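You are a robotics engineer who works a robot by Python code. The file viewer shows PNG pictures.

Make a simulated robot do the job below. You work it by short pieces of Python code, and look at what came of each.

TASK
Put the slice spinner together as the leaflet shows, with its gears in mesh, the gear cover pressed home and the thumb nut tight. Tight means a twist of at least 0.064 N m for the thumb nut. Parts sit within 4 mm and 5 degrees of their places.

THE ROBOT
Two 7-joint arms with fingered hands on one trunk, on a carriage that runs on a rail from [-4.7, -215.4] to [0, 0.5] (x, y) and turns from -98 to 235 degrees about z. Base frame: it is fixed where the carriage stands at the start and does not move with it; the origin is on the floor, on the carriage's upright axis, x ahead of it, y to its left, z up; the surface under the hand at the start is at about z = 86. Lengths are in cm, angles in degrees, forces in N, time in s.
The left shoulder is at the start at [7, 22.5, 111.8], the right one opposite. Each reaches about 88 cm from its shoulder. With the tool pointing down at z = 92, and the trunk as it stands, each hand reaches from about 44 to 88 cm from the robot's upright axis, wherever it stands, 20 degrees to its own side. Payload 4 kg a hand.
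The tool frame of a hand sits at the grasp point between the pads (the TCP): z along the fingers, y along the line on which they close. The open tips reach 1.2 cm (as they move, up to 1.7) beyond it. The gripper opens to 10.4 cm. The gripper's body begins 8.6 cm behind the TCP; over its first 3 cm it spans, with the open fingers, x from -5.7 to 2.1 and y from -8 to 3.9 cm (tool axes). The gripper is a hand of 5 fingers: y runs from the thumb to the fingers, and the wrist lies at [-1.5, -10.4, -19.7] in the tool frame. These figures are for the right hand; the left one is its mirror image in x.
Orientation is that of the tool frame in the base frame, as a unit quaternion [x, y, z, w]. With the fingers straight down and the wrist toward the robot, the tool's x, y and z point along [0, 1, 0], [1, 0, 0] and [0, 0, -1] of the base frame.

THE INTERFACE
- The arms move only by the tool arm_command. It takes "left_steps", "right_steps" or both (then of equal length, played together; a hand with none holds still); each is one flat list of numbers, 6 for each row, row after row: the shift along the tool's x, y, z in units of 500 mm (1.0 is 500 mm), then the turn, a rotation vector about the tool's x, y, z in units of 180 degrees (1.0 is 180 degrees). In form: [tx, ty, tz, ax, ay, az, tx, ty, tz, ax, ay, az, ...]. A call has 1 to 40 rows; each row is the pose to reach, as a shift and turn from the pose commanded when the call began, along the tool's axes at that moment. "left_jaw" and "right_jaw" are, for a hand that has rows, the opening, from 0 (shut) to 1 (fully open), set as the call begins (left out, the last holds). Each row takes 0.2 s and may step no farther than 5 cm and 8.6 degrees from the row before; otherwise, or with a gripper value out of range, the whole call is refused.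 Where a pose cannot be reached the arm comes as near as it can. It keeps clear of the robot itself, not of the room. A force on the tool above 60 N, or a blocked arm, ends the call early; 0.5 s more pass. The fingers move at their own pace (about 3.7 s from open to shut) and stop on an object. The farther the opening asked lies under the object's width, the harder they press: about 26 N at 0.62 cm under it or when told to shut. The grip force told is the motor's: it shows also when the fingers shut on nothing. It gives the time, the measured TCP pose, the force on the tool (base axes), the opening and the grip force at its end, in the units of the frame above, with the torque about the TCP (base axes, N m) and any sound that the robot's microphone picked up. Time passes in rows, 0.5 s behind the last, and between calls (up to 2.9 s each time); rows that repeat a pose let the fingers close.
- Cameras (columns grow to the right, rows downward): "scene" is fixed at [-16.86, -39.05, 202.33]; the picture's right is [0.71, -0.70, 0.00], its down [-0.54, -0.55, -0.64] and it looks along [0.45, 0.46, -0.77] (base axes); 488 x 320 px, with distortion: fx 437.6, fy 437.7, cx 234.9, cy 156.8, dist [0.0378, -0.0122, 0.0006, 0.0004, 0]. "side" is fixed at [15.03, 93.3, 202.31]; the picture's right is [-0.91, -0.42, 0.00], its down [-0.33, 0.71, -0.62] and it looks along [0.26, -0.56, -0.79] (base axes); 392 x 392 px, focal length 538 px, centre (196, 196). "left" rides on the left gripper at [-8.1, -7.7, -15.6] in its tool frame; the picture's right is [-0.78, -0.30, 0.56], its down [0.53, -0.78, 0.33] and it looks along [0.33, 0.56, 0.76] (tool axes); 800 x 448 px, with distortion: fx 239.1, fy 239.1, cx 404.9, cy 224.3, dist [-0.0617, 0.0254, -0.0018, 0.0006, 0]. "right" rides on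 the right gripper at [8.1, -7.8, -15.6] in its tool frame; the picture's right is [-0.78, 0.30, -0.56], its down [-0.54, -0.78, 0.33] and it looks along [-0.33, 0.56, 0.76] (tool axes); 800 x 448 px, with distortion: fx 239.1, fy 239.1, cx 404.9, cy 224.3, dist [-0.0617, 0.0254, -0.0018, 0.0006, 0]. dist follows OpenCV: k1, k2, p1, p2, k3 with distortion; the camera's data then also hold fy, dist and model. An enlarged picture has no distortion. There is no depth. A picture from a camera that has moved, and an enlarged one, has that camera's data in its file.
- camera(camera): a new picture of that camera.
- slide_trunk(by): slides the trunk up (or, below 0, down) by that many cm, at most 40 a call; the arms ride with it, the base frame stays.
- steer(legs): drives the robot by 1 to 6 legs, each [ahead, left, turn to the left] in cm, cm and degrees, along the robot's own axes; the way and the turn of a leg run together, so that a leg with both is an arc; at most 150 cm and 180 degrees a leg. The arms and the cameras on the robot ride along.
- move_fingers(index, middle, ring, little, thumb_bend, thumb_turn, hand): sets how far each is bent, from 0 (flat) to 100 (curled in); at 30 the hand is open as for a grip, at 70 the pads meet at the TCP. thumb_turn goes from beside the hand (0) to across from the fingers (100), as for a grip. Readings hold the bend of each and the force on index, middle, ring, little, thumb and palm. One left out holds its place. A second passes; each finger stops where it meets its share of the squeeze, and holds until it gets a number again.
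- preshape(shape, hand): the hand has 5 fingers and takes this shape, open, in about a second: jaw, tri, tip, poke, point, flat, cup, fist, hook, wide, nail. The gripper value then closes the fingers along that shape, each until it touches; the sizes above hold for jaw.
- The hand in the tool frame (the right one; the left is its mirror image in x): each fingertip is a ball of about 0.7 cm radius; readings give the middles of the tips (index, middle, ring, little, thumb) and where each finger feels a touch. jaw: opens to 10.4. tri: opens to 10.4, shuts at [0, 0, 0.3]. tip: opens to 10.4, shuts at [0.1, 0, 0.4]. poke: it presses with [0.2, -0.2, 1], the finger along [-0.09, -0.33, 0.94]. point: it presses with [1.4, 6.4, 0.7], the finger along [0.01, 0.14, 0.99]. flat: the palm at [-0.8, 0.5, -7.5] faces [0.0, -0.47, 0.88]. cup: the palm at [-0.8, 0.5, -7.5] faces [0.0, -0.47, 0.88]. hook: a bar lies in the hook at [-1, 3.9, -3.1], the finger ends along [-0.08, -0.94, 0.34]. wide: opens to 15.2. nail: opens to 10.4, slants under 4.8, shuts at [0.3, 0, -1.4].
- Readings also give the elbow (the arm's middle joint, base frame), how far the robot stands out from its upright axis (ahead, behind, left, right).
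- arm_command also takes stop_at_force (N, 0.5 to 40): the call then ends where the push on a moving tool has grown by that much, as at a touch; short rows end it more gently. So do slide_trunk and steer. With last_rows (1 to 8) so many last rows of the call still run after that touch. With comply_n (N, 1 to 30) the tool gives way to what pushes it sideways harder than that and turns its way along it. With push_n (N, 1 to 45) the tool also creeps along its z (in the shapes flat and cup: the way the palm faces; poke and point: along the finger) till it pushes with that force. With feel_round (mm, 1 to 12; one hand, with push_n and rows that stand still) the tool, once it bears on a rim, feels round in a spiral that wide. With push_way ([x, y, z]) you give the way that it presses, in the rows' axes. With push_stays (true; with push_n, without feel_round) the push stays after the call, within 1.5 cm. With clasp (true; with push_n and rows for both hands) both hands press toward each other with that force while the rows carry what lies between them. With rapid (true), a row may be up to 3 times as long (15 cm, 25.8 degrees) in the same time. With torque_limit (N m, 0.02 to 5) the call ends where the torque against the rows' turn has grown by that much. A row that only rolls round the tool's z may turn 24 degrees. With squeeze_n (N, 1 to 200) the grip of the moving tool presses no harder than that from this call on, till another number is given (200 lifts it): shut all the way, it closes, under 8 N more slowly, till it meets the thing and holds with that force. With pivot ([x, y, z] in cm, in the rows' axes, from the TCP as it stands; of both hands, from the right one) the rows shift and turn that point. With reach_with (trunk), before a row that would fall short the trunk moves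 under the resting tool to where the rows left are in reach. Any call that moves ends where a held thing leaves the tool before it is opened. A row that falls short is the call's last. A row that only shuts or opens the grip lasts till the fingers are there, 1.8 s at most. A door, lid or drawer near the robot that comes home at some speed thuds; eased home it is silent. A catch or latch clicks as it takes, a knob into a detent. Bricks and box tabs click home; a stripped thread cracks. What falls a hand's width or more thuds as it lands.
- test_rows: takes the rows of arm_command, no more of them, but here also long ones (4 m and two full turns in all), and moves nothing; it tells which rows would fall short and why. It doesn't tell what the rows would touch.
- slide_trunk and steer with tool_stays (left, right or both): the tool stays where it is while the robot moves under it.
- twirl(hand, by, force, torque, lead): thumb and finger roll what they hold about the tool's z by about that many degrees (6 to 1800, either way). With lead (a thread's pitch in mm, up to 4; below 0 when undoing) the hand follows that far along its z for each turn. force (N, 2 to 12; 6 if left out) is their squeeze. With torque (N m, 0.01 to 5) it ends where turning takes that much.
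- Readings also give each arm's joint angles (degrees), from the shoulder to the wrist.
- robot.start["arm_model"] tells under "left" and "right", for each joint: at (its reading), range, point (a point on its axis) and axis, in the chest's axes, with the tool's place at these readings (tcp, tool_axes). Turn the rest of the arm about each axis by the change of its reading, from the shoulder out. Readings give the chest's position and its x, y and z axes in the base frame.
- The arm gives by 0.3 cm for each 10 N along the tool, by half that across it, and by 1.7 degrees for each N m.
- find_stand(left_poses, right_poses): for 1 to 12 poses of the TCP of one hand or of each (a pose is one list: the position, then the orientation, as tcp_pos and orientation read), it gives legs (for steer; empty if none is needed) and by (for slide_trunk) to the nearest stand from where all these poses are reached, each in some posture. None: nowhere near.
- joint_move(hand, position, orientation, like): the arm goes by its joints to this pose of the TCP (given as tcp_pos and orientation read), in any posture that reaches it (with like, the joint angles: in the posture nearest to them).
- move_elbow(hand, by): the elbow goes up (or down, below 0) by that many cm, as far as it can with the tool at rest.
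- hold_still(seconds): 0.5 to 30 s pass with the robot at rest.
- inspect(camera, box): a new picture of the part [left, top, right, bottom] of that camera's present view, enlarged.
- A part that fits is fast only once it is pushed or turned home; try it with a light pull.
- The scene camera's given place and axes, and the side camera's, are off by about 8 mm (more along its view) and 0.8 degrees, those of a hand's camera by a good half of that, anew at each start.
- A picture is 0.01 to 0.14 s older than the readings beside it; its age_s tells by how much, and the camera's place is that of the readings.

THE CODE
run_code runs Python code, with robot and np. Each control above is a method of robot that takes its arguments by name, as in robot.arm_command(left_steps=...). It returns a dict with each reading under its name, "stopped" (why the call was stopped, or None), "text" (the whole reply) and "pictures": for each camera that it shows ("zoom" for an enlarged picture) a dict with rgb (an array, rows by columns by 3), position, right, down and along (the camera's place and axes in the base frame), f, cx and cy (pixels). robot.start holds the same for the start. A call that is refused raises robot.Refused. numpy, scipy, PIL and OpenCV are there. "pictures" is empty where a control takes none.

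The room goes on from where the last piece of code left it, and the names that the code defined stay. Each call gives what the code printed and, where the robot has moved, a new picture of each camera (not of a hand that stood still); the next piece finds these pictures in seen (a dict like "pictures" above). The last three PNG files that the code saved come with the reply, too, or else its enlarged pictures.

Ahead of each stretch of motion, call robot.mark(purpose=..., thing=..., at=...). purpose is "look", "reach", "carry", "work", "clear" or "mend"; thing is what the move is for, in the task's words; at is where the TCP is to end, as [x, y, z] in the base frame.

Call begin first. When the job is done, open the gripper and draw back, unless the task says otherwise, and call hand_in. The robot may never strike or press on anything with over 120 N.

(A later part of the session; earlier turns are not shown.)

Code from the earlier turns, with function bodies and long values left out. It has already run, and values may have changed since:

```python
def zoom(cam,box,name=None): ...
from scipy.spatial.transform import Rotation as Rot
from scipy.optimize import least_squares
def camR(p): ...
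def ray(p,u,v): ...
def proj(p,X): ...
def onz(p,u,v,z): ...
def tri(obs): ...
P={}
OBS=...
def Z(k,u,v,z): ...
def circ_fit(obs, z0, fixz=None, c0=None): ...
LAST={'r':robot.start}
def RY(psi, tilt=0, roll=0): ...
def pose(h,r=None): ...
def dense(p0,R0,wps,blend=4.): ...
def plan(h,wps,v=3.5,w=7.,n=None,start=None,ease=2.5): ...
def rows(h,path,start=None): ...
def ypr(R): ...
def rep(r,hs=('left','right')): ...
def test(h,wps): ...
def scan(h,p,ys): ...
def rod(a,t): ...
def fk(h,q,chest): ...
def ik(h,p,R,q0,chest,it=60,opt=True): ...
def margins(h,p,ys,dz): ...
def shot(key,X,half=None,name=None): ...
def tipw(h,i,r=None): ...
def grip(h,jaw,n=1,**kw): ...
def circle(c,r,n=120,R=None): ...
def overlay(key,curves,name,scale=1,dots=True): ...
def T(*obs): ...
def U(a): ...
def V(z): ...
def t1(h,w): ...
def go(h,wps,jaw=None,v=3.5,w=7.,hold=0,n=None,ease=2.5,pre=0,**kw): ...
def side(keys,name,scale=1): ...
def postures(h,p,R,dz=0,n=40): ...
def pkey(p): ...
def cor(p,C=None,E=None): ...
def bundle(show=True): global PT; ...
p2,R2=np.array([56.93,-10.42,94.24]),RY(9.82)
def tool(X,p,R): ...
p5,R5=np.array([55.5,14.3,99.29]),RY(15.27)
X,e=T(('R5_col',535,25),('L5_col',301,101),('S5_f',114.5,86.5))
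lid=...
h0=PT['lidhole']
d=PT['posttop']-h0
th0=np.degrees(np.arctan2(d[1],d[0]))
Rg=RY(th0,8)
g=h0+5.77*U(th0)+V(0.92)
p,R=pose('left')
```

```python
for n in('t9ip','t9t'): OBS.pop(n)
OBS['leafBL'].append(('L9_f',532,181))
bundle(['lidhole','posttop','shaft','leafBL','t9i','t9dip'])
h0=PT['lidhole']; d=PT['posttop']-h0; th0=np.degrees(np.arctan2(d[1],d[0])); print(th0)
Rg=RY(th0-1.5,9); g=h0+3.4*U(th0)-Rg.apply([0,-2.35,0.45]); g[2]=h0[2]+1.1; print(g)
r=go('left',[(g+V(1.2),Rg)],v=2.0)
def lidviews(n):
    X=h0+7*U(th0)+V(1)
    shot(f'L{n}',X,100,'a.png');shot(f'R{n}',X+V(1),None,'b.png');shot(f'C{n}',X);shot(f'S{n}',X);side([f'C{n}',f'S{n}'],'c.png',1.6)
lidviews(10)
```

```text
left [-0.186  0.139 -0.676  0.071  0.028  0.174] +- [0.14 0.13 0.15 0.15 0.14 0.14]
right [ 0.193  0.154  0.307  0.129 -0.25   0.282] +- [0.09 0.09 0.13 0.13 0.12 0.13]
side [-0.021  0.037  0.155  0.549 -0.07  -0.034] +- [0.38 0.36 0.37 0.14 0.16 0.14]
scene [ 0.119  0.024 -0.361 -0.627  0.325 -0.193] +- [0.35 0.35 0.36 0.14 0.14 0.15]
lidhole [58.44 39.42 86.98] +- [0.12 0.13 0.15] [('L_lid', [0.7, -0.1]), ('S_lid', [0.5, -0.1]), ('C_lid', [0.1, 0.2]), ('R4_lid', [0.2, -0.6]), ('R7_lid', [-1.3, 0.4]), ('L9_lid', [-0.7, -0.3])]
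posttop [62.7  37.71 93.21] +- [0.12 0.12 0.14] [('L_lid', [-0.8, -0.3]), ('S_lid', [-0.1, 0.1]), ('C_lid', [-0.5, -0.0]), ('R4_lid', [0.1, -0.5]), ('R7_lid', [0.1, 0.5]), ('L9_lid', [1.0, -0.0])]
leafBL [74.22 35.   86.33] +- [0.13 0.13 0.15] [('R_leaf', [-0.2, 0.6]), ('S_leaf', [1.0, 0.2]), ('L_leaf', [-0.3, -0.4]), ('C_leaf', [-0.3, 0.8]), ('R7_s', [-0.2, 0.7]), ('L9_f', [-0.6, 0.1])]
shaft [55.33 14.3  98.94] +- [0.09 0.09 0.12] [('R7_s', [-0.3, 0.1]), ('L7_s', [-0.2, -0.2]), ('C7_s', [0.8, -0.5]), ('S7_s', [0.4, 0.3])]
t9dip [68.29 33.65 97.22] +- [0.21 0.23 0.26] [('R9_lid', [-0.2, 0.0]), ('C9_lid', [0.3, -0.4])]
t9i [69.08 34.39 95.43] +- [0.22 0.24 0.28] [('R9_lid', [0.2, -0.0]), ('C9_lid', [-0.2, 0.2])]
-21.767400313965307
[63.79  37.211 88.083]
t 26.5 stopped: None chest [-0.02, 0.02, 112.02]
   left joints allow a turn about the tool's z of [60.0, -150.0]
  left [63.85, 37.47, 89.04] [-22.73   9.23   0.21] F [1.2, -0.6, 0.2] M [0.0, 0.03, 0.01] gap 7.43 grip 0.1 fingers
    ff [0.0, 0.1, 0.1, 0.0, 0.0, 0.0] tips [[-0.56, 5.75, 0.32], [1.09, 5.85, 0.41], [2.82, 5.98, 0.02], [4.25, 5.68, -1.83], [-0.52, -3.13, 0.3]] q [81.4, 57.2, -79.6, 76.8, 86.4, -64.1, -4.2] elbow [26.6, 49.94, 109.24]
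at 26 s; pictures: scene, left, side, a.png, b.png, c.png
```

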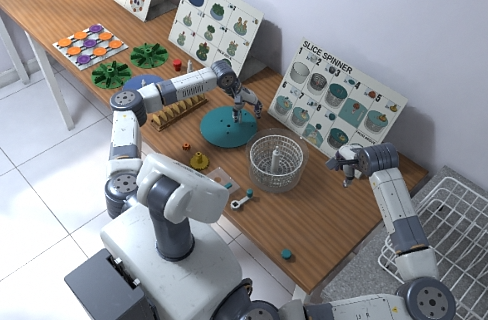

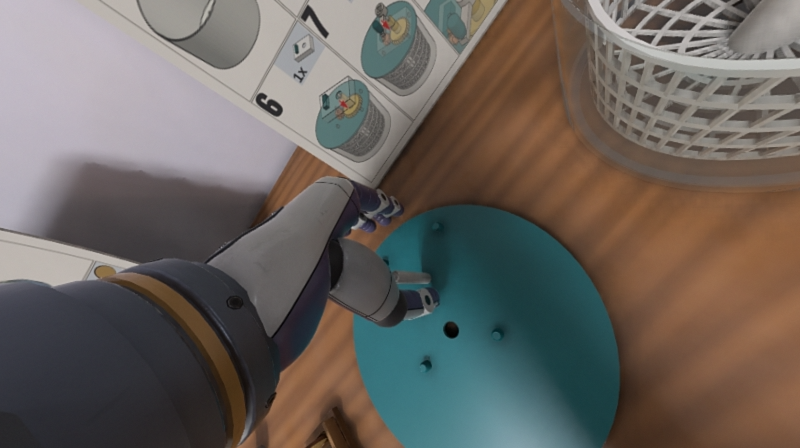

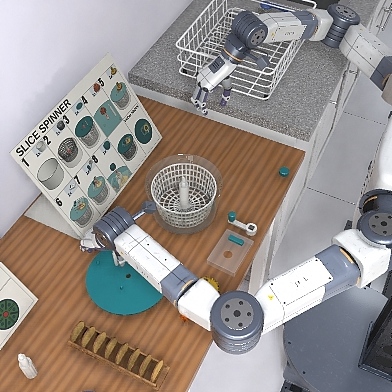

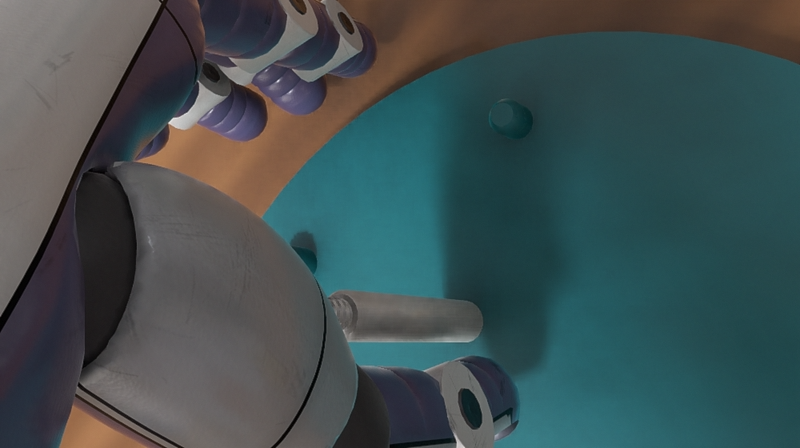

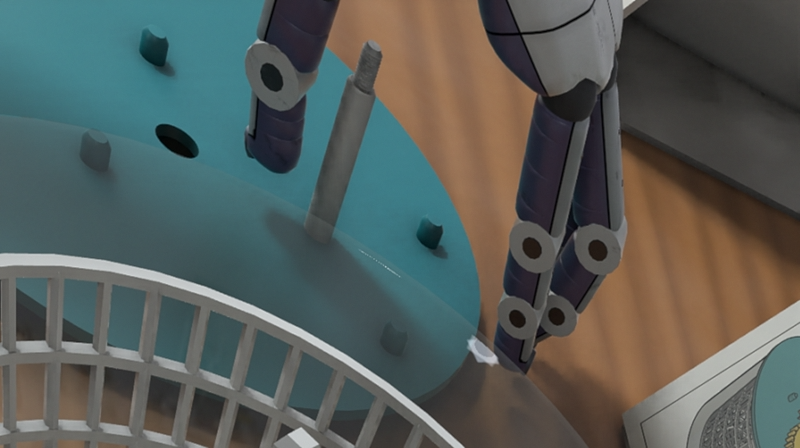

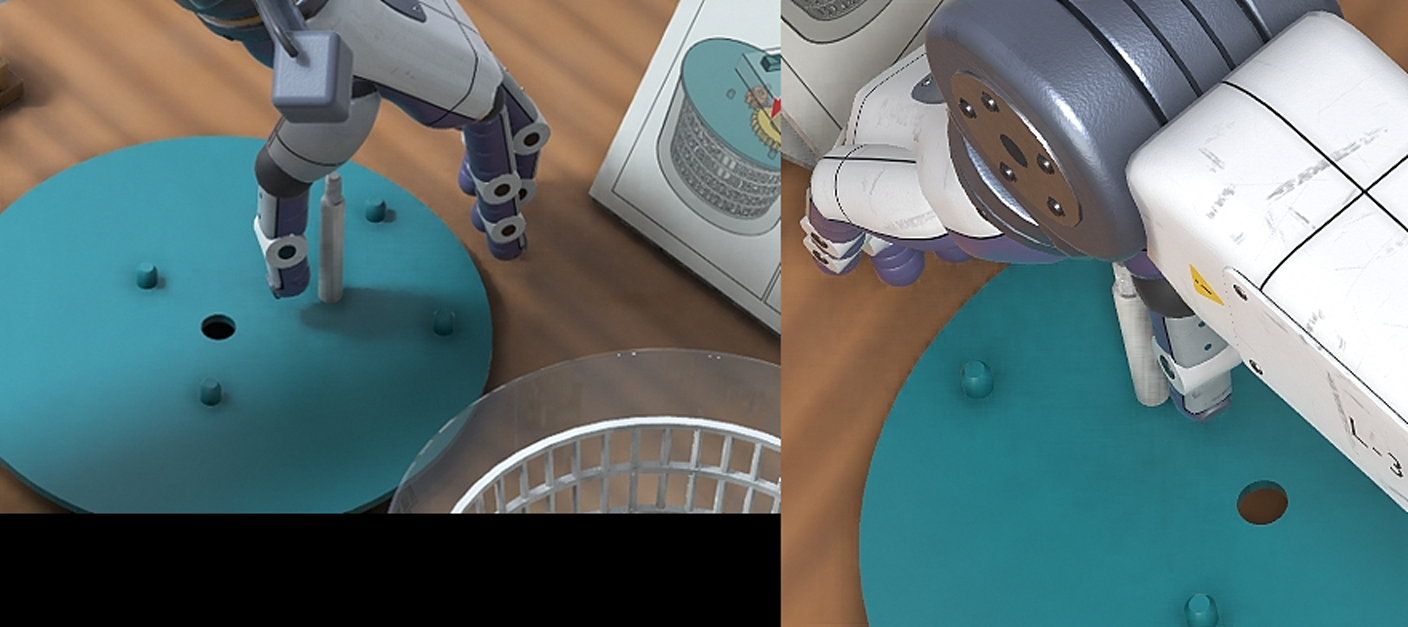

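```python
def lidc(X): d=np.array(X)-h0; return np.array([d@U(th0),d@U(th0+90),d[2]]).round(2)
p,R=pose('left')
for nm,o in[('thumb',[('L10',482,394),('R10',276,146),('C10',182,174)]),('ip',[('L10',470,409),('R10',271,77),('C10',179.5,157.5)]),('index',[('L10',347,50),('R10',514,352),('C10',316,151)]),('dip',[('L10',345,23),('R10',516.5,318),('C10',318,144)]),('pegB',[('L10',504,113),('R10',397,327),('C10',277.5,196)])]:
    X,e=T(*o);print(nm,lidc(X),tool(X,p,R),e)
for i in(0,1,2,4):print(i,lidc(tipw('left',i)))
print(lidc(PT['pegB']),lidc(PT['pegA']),lidc(PT['pegC']),lidc(PT['pegD']),proj(cor(P['L10']),PT['pegB']))
```

```text
thumb [ 2.79 -0.44  2.01] [-0.69 -2.91  0.52] [0.015 0.039 0.026]
ip [ 2.3  -1.11  4.23] [-1.36 -3.73 -1.6 ] [0.022 0.018 0.02 ]
index [11.67 -0.49  0.54] [-0.59  6.1   0.55] [0.051 0.02  0.038]
dip [11.22 -1.45  2.26] [-1.55  5.39 -1.09] [0.051 0.024 0.047]
pegB [ 7.83 -3.23  0.76] [-3.4   2.32  0.93] [0.041 0.033 0.014]
0 [11.36 -0.45  0.82]
1 [11.48  1.2   0.72]
2 [11.7   2.92  1.09]
4 [ 2.6  -0.27  2.26]
[ 7.79 -3.26  0.79] [7.81 3.21 0.78] [-1.6   3.19  0.8 ] [-1.62 -3.23  0.79] [[506.329 115.049]]
at 26 s; pictures: none, as the robot has not moved
```

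```python
p,R=pose('left')
r=go('left',[(p-V(1.0)-0.15*U(th0+90),R)],v=0.35,ease=1,stop_at_force=2.5,squeeze_n=9)
r=rep(robot.move_fingers(index=33,middle=33.5,thumb_bend=55,thumb_turn=100,hand='left'),('left',)); print(r['left_bend'])
for i in(0,1,2,4):print(i,lidc(tipw('left',i)))
lidviews(11)
```

```text
t 27.6 stopped: None chest [-0.01, 0.01, 112.02]
   left joints allow a turn about the tool's z of [70.0, -150.0]
  left [63.83, 37.24, 88.12] [-22.73   9.23   0.21] F [0.2, 0.3, -0.1] M [-0.03, 0.0, -0.01] gap 7.43 grip 0.1 fingers
    ff [0.1, 0.0, 0.1, 0.1, 0.0, 0.0] tips [[-0.56, 5.75, 0.32], [1.09, 5.85, 0.41], [2.82, 5.98, 0.02], [4.25, 5.68, -1.83], [-0.52, -3.13, 0.3]] q [80.5, 57.2, -79.7, 77.0, 86.0, -63.3, -4.0] elbow [26.93, 49.61, 108.91]
t 28.9 stopped: None chest [-0.02, 0.01, 112.02]
   left_mean force [-0.02, 0.02, 0.1]
   right_mean force [0.09, -0.07, -0.1]
  left [63.84, 37.25, 88.15] [-22.73   9.23   0.21] F [0.3, -0.3, -0.2] M [-0.01, -0.01, 0.02] gap 6.54 grip 0.0 fingers
    ff [0.0, 0.1, 0.0, 0.0, 0.0, 0.0] tips [[-0.69, 5.31, 0.48], [1.14, 5.61, 0.42], [2.82, 5.98, 0.02], [4.25, 5.68, -1.83], [-0.04, -2.7, 0.27]] q [80.5, 57.2, -79.7, 77.0, 86.0, -63.2, -4.0] elbow [26.93, 49.61, 108.91]
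[34.0, 33.0, 30.0, 30.0, 52.0, 100.0]
0 [10.97 -0.78 -0.16]
1 [11.31  1.04 -0.14]
2 [11.77  2.71  0.2 ]
4 [ 3.11 -0.    1.33]
at 29 s; pictures: scene, left, side, a.png, b.png, c.png
```

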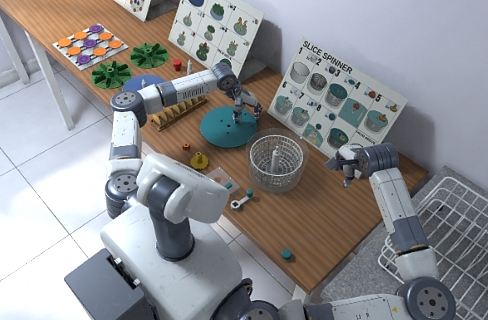

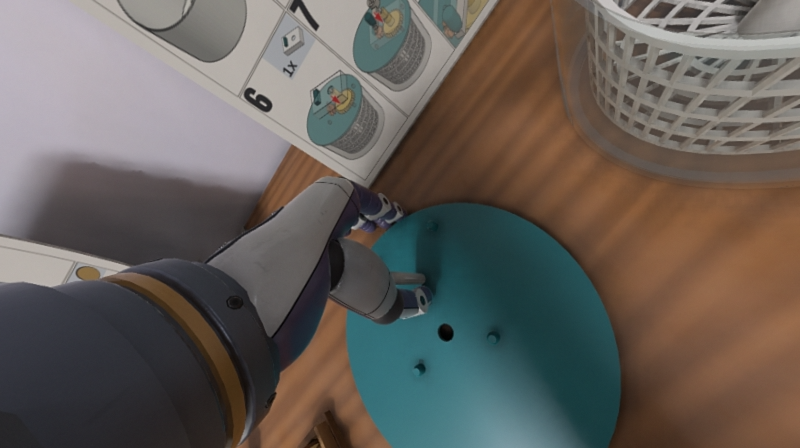

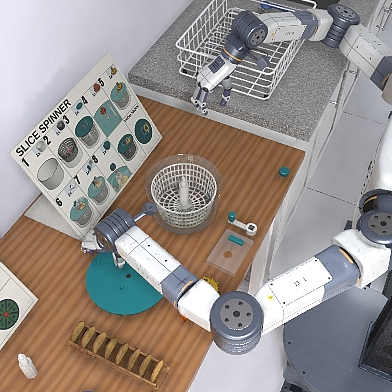

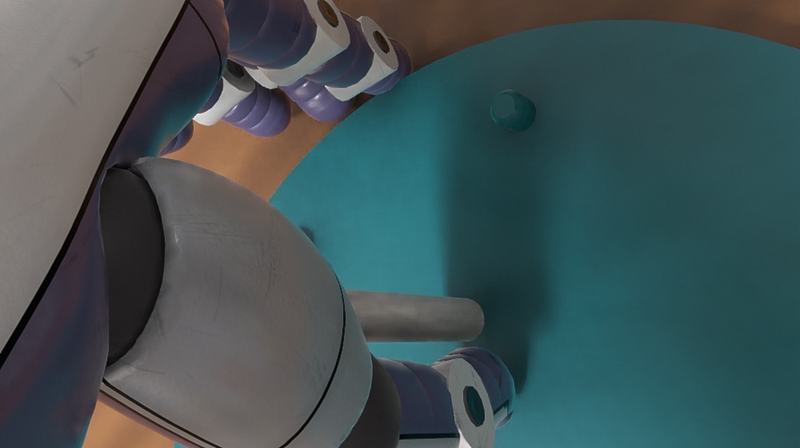

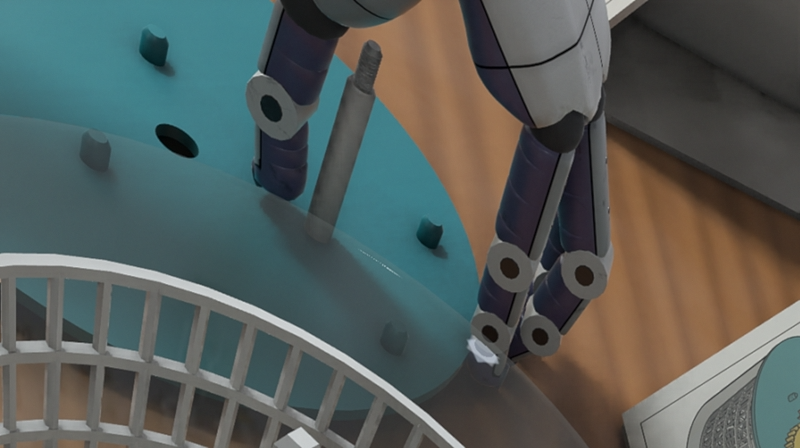

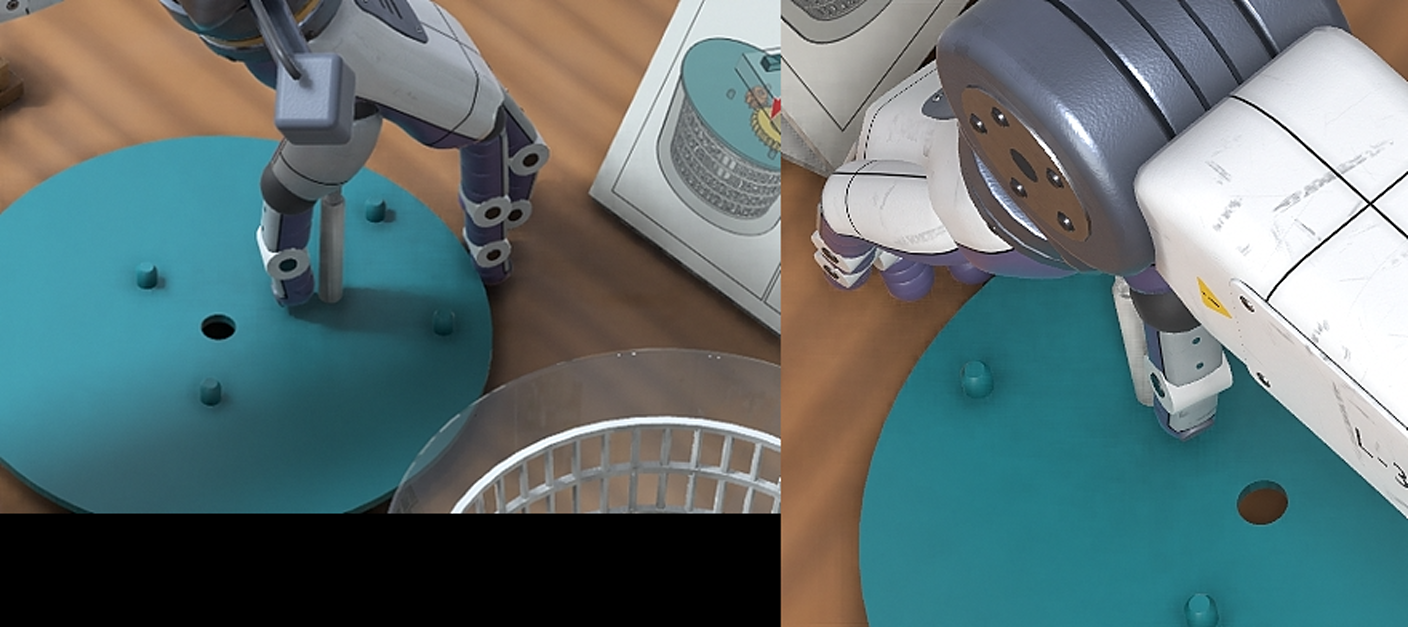

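```python
r=rep(robot.move_fingers(index=44,middle=45,thumb_bend=65,hand='left'),('left',)); print(r['left_bend'])
for i in(0,1,2,4):print(i,lidc(tipw('left',i)))
p,R=pose('left')
for t in r.get('left_touch',[]):
    if t: print('touch',lidc(p+R.apply(t)))
lidviews(12)
```

```text
t 29.9 stopped: None chest [-0.03, 0.01, 112.02]
   left_mean force [-0.13, 0.18, 0.31]
   left_touch [[-0.67, 4.63, 0.23], [1.04, 4.74, 0.4], None, None, [0.12, -1.4, 0.19]]
   right_mean force [0.0, -0.06, -0.05]
  left [63.82, 37.24, 88.17] [-22.73   9.23   0.21] F [-0.5, 0.5, 0.2] M [-0.03, -0.03, 0.02] gap 5.92 grip 5.4 fingers
    ff [0.8, 4.3, 0.0, 0.0, 5.6, 0.0] tips [[-0.73, 5.36, 0.43], [1.09, 5.13, 0.33], [2.82, 5.98, 0.02], [4.25, 5.68, -1.83], [0.1, -2.0, 0.26]] q [80.5, 57.2, -79.7, 77.1, 86.0, -63.2, -3.9] elbow [26.72, 49.97, 108.95]
[33.0, 36.0, 30.0, 30.0, 62.0, 100.0]
0 [11.02 -0.84 -0.1 ]
1 [10.84  0.98  0.04]
2 [11.76  2.7   0.22]
4 [3.79 0.11 1.25]
touch [10.33 -0.77  0.21]
touch [10.44  0.94  0.04]
touch [4.4  0.12 1.22]
at 30 s; pictures: scene, left, side, a.png, b.png, c.png
```

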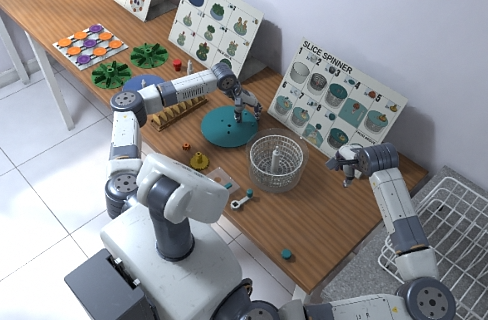

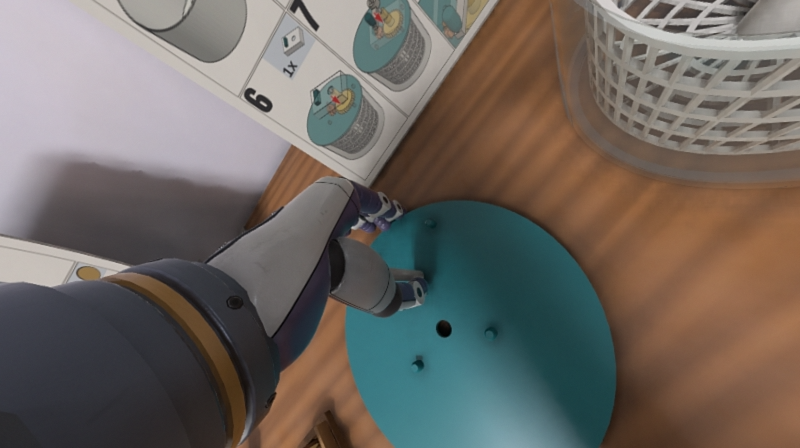

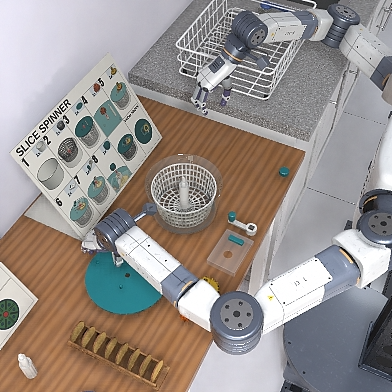

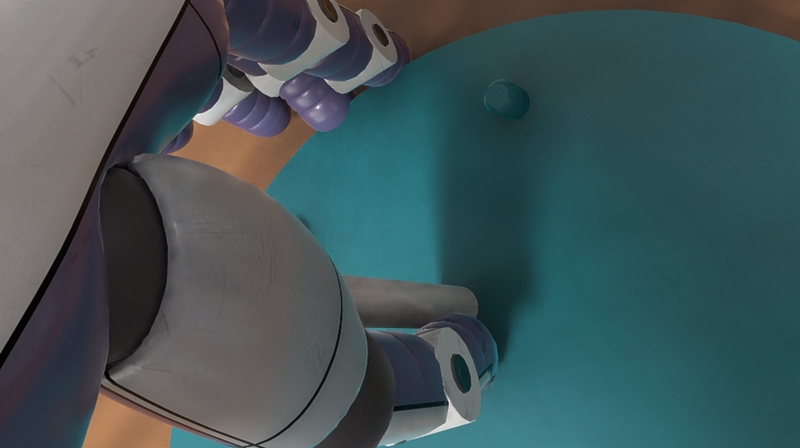

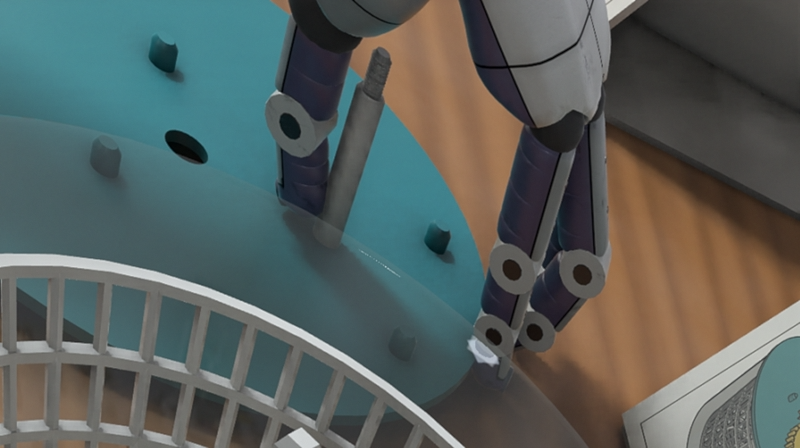

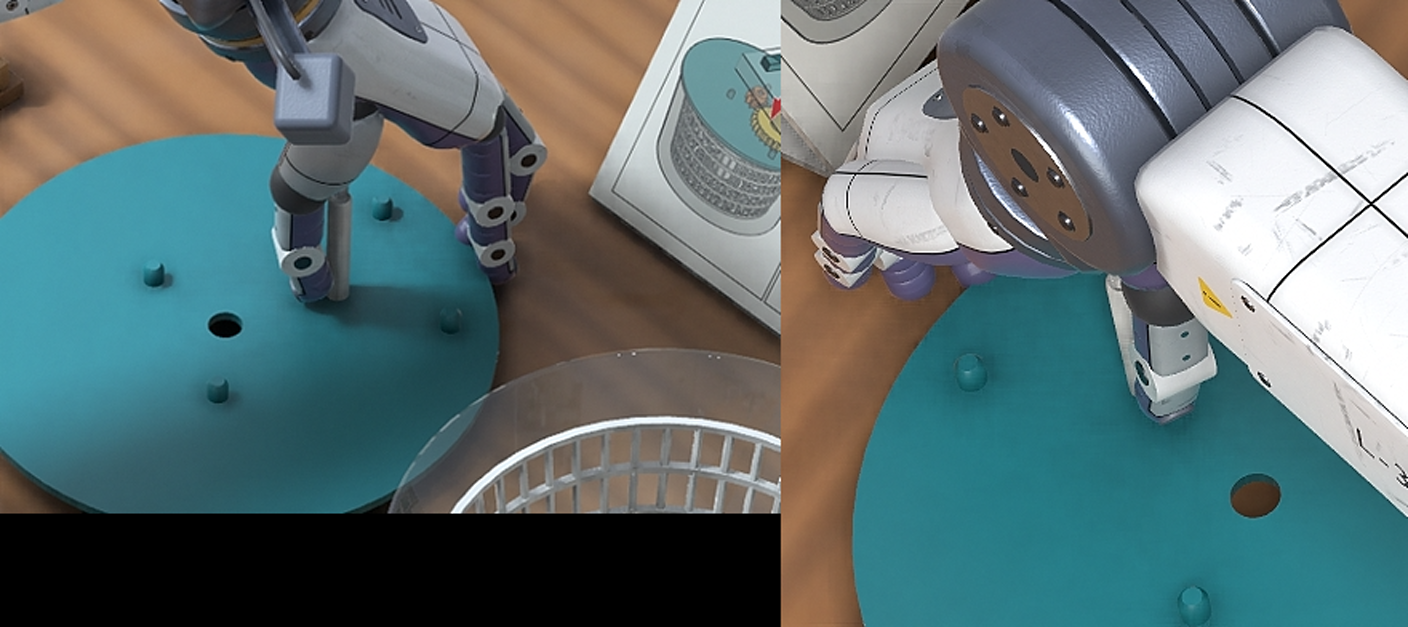

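```python
r=robot.camera(camera='left');print(r['text'])
r=rep(robot.move_fingers(index=47,middle=46,thumb_bend=68,hand='left'),('left',)); print(r['left_bend'])
p,R=pose('left')
for t in r.get('left_touch',[]):
    if t: print('touch',lidc(p+R.apply(t)))
lidviews(13)
```

```text
taken
t 30.8 stopped: None chest [-0.04, -0.0, 112.02]
   left_mean force [-0.59, -0.07, 0.57]
   left_touch [[-0.56, 4.93, 0.26], [1.04, 4.84, 0.44], None, None, [0.06, -1.25, 0.15]]
   right_mean force [0.02, -0.16, 0.29]
  left [63.74, 37.19, 88.44] [-22.72   9.     0.34] F [-0.8, -0.5, 0.7] M [-0.06, -0.04, 0.03] gap 5.89 grip 5.3 fingers
    ff [1.0, 4.1, 0.0, 0.1, 5.2, 0.0] tips [[-0.6, 5.57, 0.44], [1.22, 5.35, 0.37], [2.82, 5.98, 0.02], [4.25, 5.68, -1.83], [0.21, -1.83, 0.28]] q [80.5, 57.2, -79.7, 77.1, 86.0, -63.2, -3.9] elbow [26.72, 49.97, 108.95]
[32.0, 34.0, 30.0, 30.0, 45.0, 100.0]
touch [10.57 -0.74  0.42]
touch [10.48  0.86  0.27]
touch [ 4.5  -0.02  1.5 ]
at 31 s; pictures: scene, side, a.png, b.png, c.png
```

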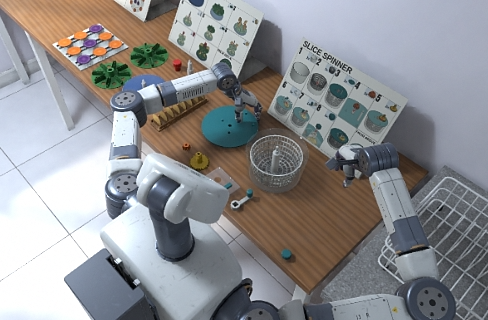

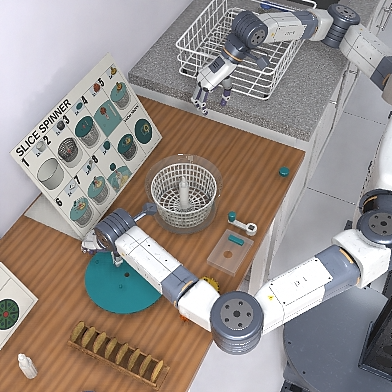

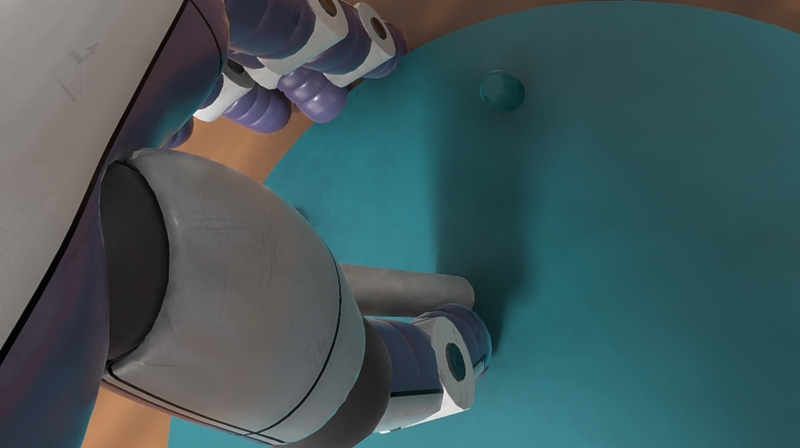

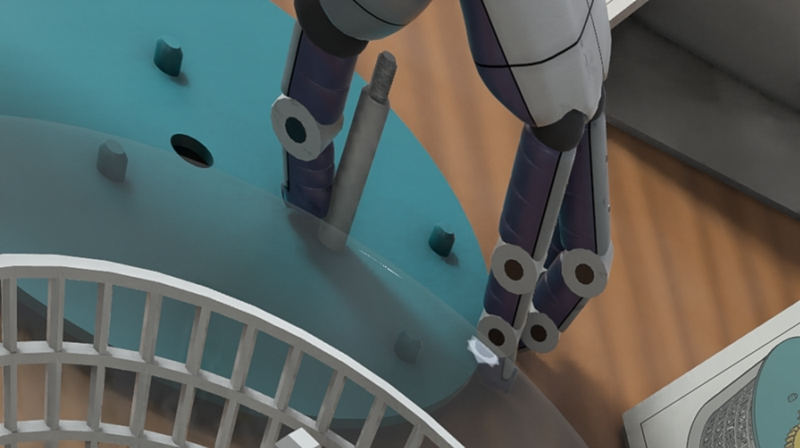

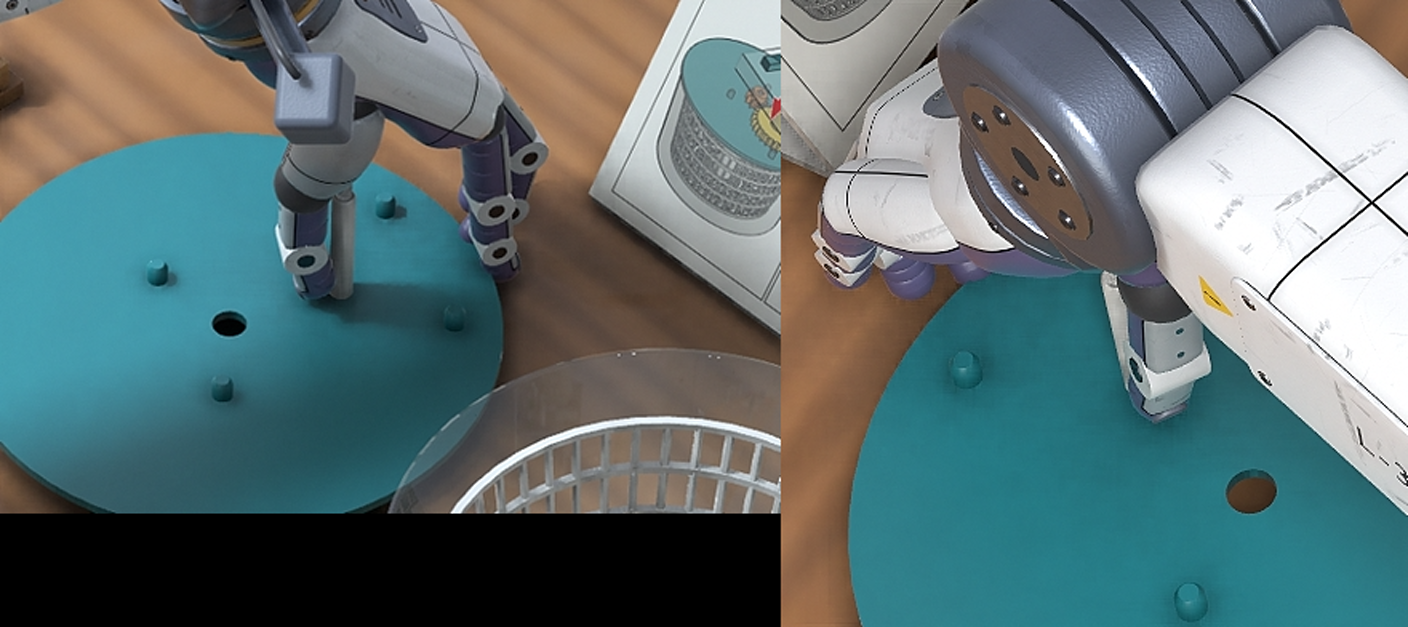

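```python
TH=-32
robot.mark(purpose='carry',thing='lid',at=(PT['shaft']*[1,1,0]+5.3*U(TH)+V(98.2)).tolist())
p,R=pose('left')
r=go('left',[(p+V(2.0),R)],v=0.5,ease=2,squeeze_n=13,hold=2)
lidviews(14)
```

```text
t 32.9 stopped: None chest [0.06, 0.06, 111.87]
   left_mean force [0.19, 0.09, -1.71]
   left_touch [[-0.68, 5.0, 0.28], [1.05, 5.02, 0.55], None, None, [0.08, -1.02, 0.2]]
   right_mean force [0.27, -0.1, -0.05]
   left joints allow a turn about the tool's z of [70.0, -150.0]
  left [63.75, 37.23, 90.26] [-22.72   9.1    0.41] F [-0.2, 0.0, -1.4] M [-0.03, -0.05, 0.01] gap 5.89 grip 5.5 fingers
    ff [1.2, 4.0, 0.0, 0.0, 5.1, 0.1] tips [[-0.66, 5.66, 0.5], [1.11, 5.55, 0.41], [2.82, 5.98, 0.02], [4.25, 5.68, -1.83], [0.2, -1.73, 0.32]] q [83.7, 57.6, -81.1, 77.6, 87.3, -64.8, -3.6] elbow [26.82, 50.15, 110.05]
at 33 s; pictures: scene, left, side, a.png, b.png, c.png
```

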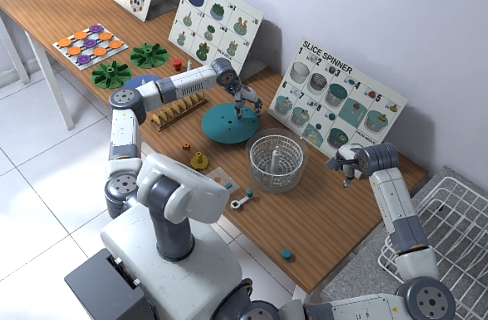

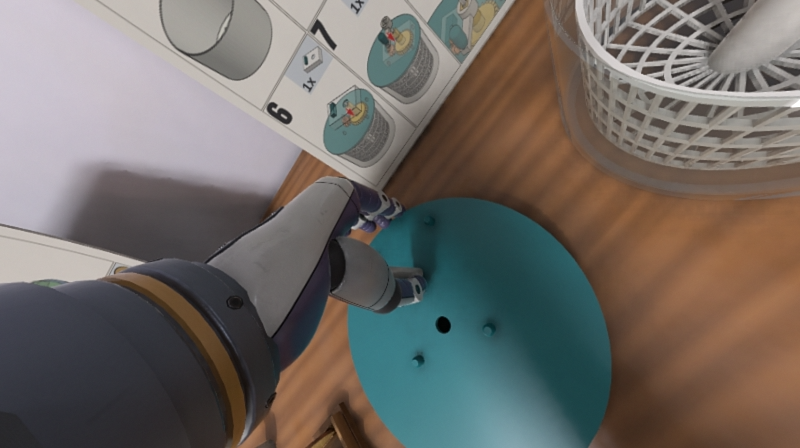

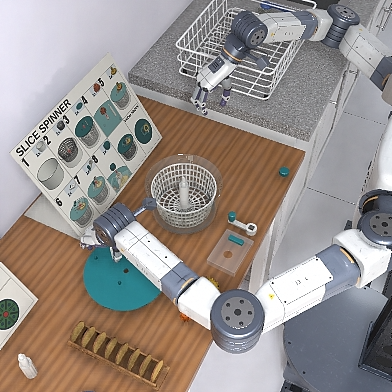

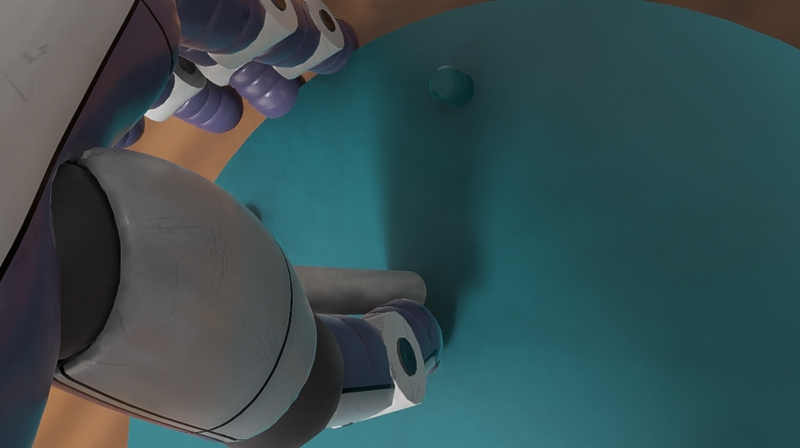

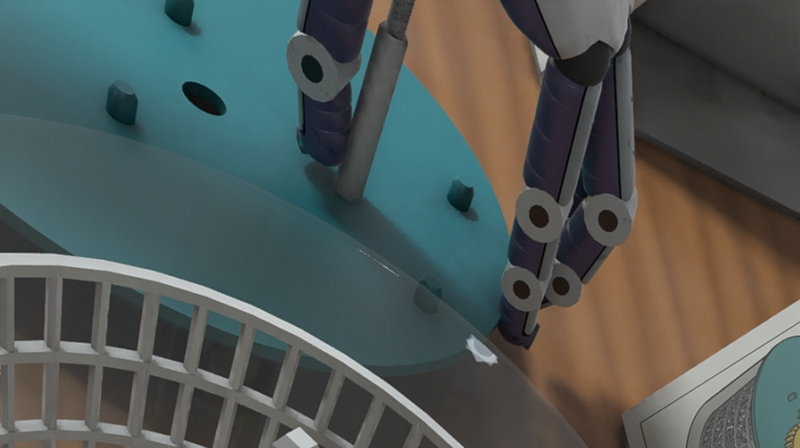

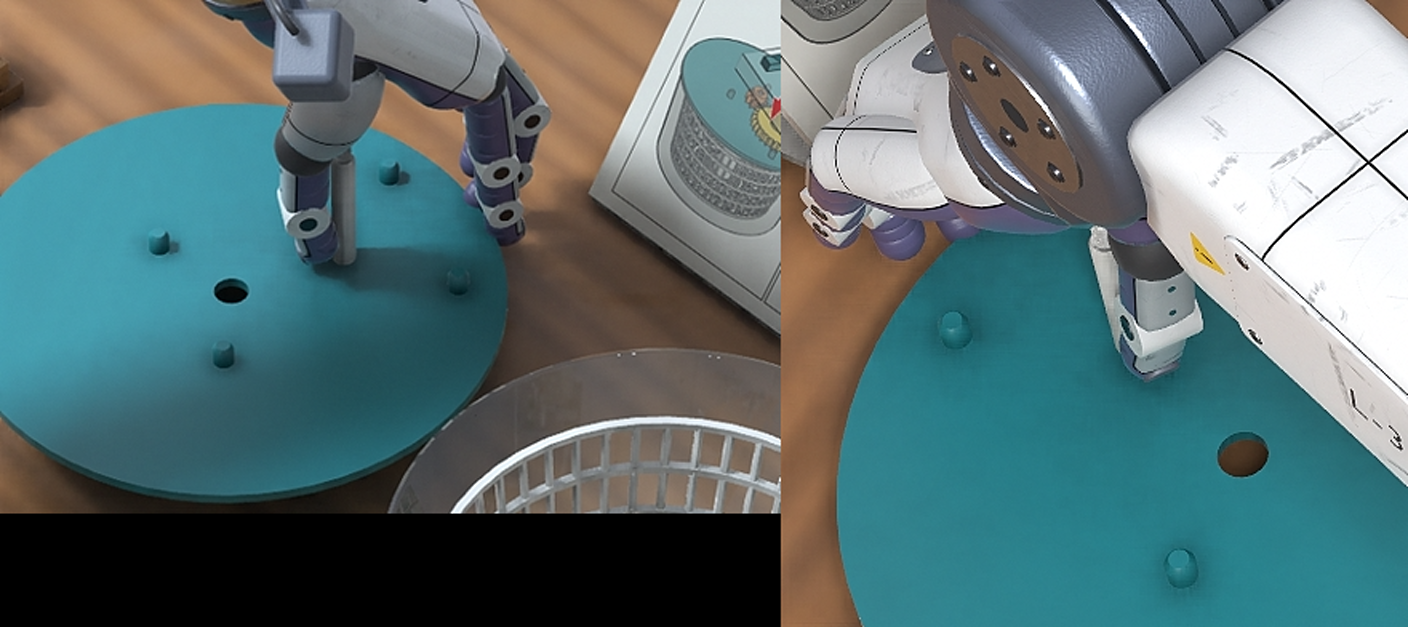

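```python
LID=dict(h=[0,0,0],A=[7.8,3.22,.79],B=[7.8,-3.24,.79],C=[-1.61,3.21,.79],D=[-1.61,-3.22,.79],P=[4.58,0,6.22])
def fitpose(model,obs,X0,yaw0,circ=(),tiltsig=None,verbose=True):
    cp={k:cor(P[k]) for k in {o[1] for o in obs}|{c[2] for c in circ}}
    def res(x):
        R=Rot.from_rotvec(np.radians([x[3],x[4],0]))*Rot.from_euler('z',x[5],degrees=True); r=[]
        for n,k,u,v in obs: r+=list(proj(cp[k],x[:3]+R.apply(model[n] if isinstance(n,str) else n))[0]-[u,v])
        for c,rad,k,u,v in circ:
            uv=proj(cp[k],x[:3]+R.apply(circle(c,rad,180))); a,b=uv[:-1],uv[1:]; d=b-a; t=np.clip(((np.array([u,v])-a)*d).sum(1)/(d*d).sum(1),0,1)
            e=a+d*t[:,None]-[u,v]; i=np.argmin((e*e).sum(1)); r.append((e[i,0]*d[i,1]-e[i,1]*d[i,0])/np.linalg.norm(d[i]))
        if tiltsig: r+=list(x[3:5]/tiltsig)
        r.append((x[5]-yaw0)/100)
        return np.array(r)
    s=least_squares(res,np.r_[X0,0,0,yaw0],loss='soft_l1',f_scale=2); x=s.x
    if verbose: print('pos',x[:3].round(2),'tilt about x,y',x[3:5].round(2),'yaw',x[5].round(2),'res',s.fun.round(1))
    return x[:3],Rot.from_rotvec(np.radians([x[3],x[4],0]))*Rot.from_euler('z',x[5],degrees=True)
X,Rl=fitpose(LID,[('h','R14',204,98),('D','R14',123,87),('A','R14',464,183),('B','R14',431,283),('B','L14',445,80),
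 ('h','C14',231/1.6,291/1.6),('C','C14',158/1.6,235/1.6),('D','C14',223/1.6,347/1.6),('A','C14',389/1.6,164/1.6),('B','C14',458/1.6,273/1.6),
 ('h','S14',1243/1.6-488,454/1.6),('A','S14',954/1.6-488,321/1.6),('C','S14',1180/1.6-488,559/1.6)],h0+V(2),th0)
p,R=pose('left'); print(tool(X,p,R))
```

```text
pos [58.96 39.2  88.74] tilt about x,y [-2.73  0.  ] yaw -21.92 res [-1.   1.3  0.8  0.  -0.4 -0.4  0.9 -1.   3.8  1.5  0.7  0.1  0.8 -0.8  0.5 -1.6  0.1 -0.4  0.5 -1.1  0.1 -0.5 -0.6  0.5 -0.3 -0.4 -0. ]
[-0.05 -4.87  2.32]
at 33 s; pictures: none, as the robot has not moved
```

```python
def carry_to(h,X,Ro,Xt,Rt):
    p,R=pose(h); D=Rt*Ro.inv(); return np.array(Xt)+D.apply(p-X),D*R
def RZ(a): return Rot.from_euler('z',a,degrees=True)
C=PT['shaft']*[1,1,0]
pt,Rt=carry_to('left',X,Rl,C+V(100.1),RZ(TH)); pu,Ru=carry_to('left',X,Rl,[X[0],X[1],101.8],RZ(th0))
print(pt,ypr(Rt)); W=[(pu,Ru,4),(pt+V(1.7),Rt,1.5),(pt,Rt)]; print(t1('left',W))
r=go('left',W,v=2.2,ease=4,hold=1)
def topviews(n,X,hl=None,hr=None):
    shot(f'L{n}',X,hl,'a.png');shot(f'R{n}',X,hr,'b.png');shot(f'C{n}',X);shot(f'S{n}',X);side([f'C{n}',f'S{n}'],'c.png',2)
topviews(15,C+2.5*U(TH)+V(100.3),130,80)
```

```text
[ 59.687  11.448 101.528] [-32.37  10.14   2.97]
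every row is in reach
t 37.8 stopped: None chest [0.05, 0.05, 111.83]
   left_touch [[-0.59, 5.01, 0.29], [0.96, 4.98, 0.45], None, None, [0.12, -1.1, 0.26]]
   left joints allow a turn about the tool's z of [100.0, -140.0]
  left [59.62, 11.53, 101.74] [-32.93  10.02   2.71] F [0.2, 0.1, -1.3] M [-0.06, -0.06, 0.01] gap 5.87 grip 5.3 fingers
    ff [1.5, 3.9, 0.0, 0.1, 5.2, 0.0] tips [[-0.66, 5.66, 0.5], [1.11, 5.55, 0.41], [2.82, 5.98, 0.02], [4.25, 5.68, -1.83], [0.19, -1.78, 0.49]] q [97.1, 35.8, -81.0, 91.6, 83.3, -79.0, 23.0] elbow [35.67, 40.93, 115.79]
at 38 s; pictures: scene, left, side, a.png, b.png, c.png
```

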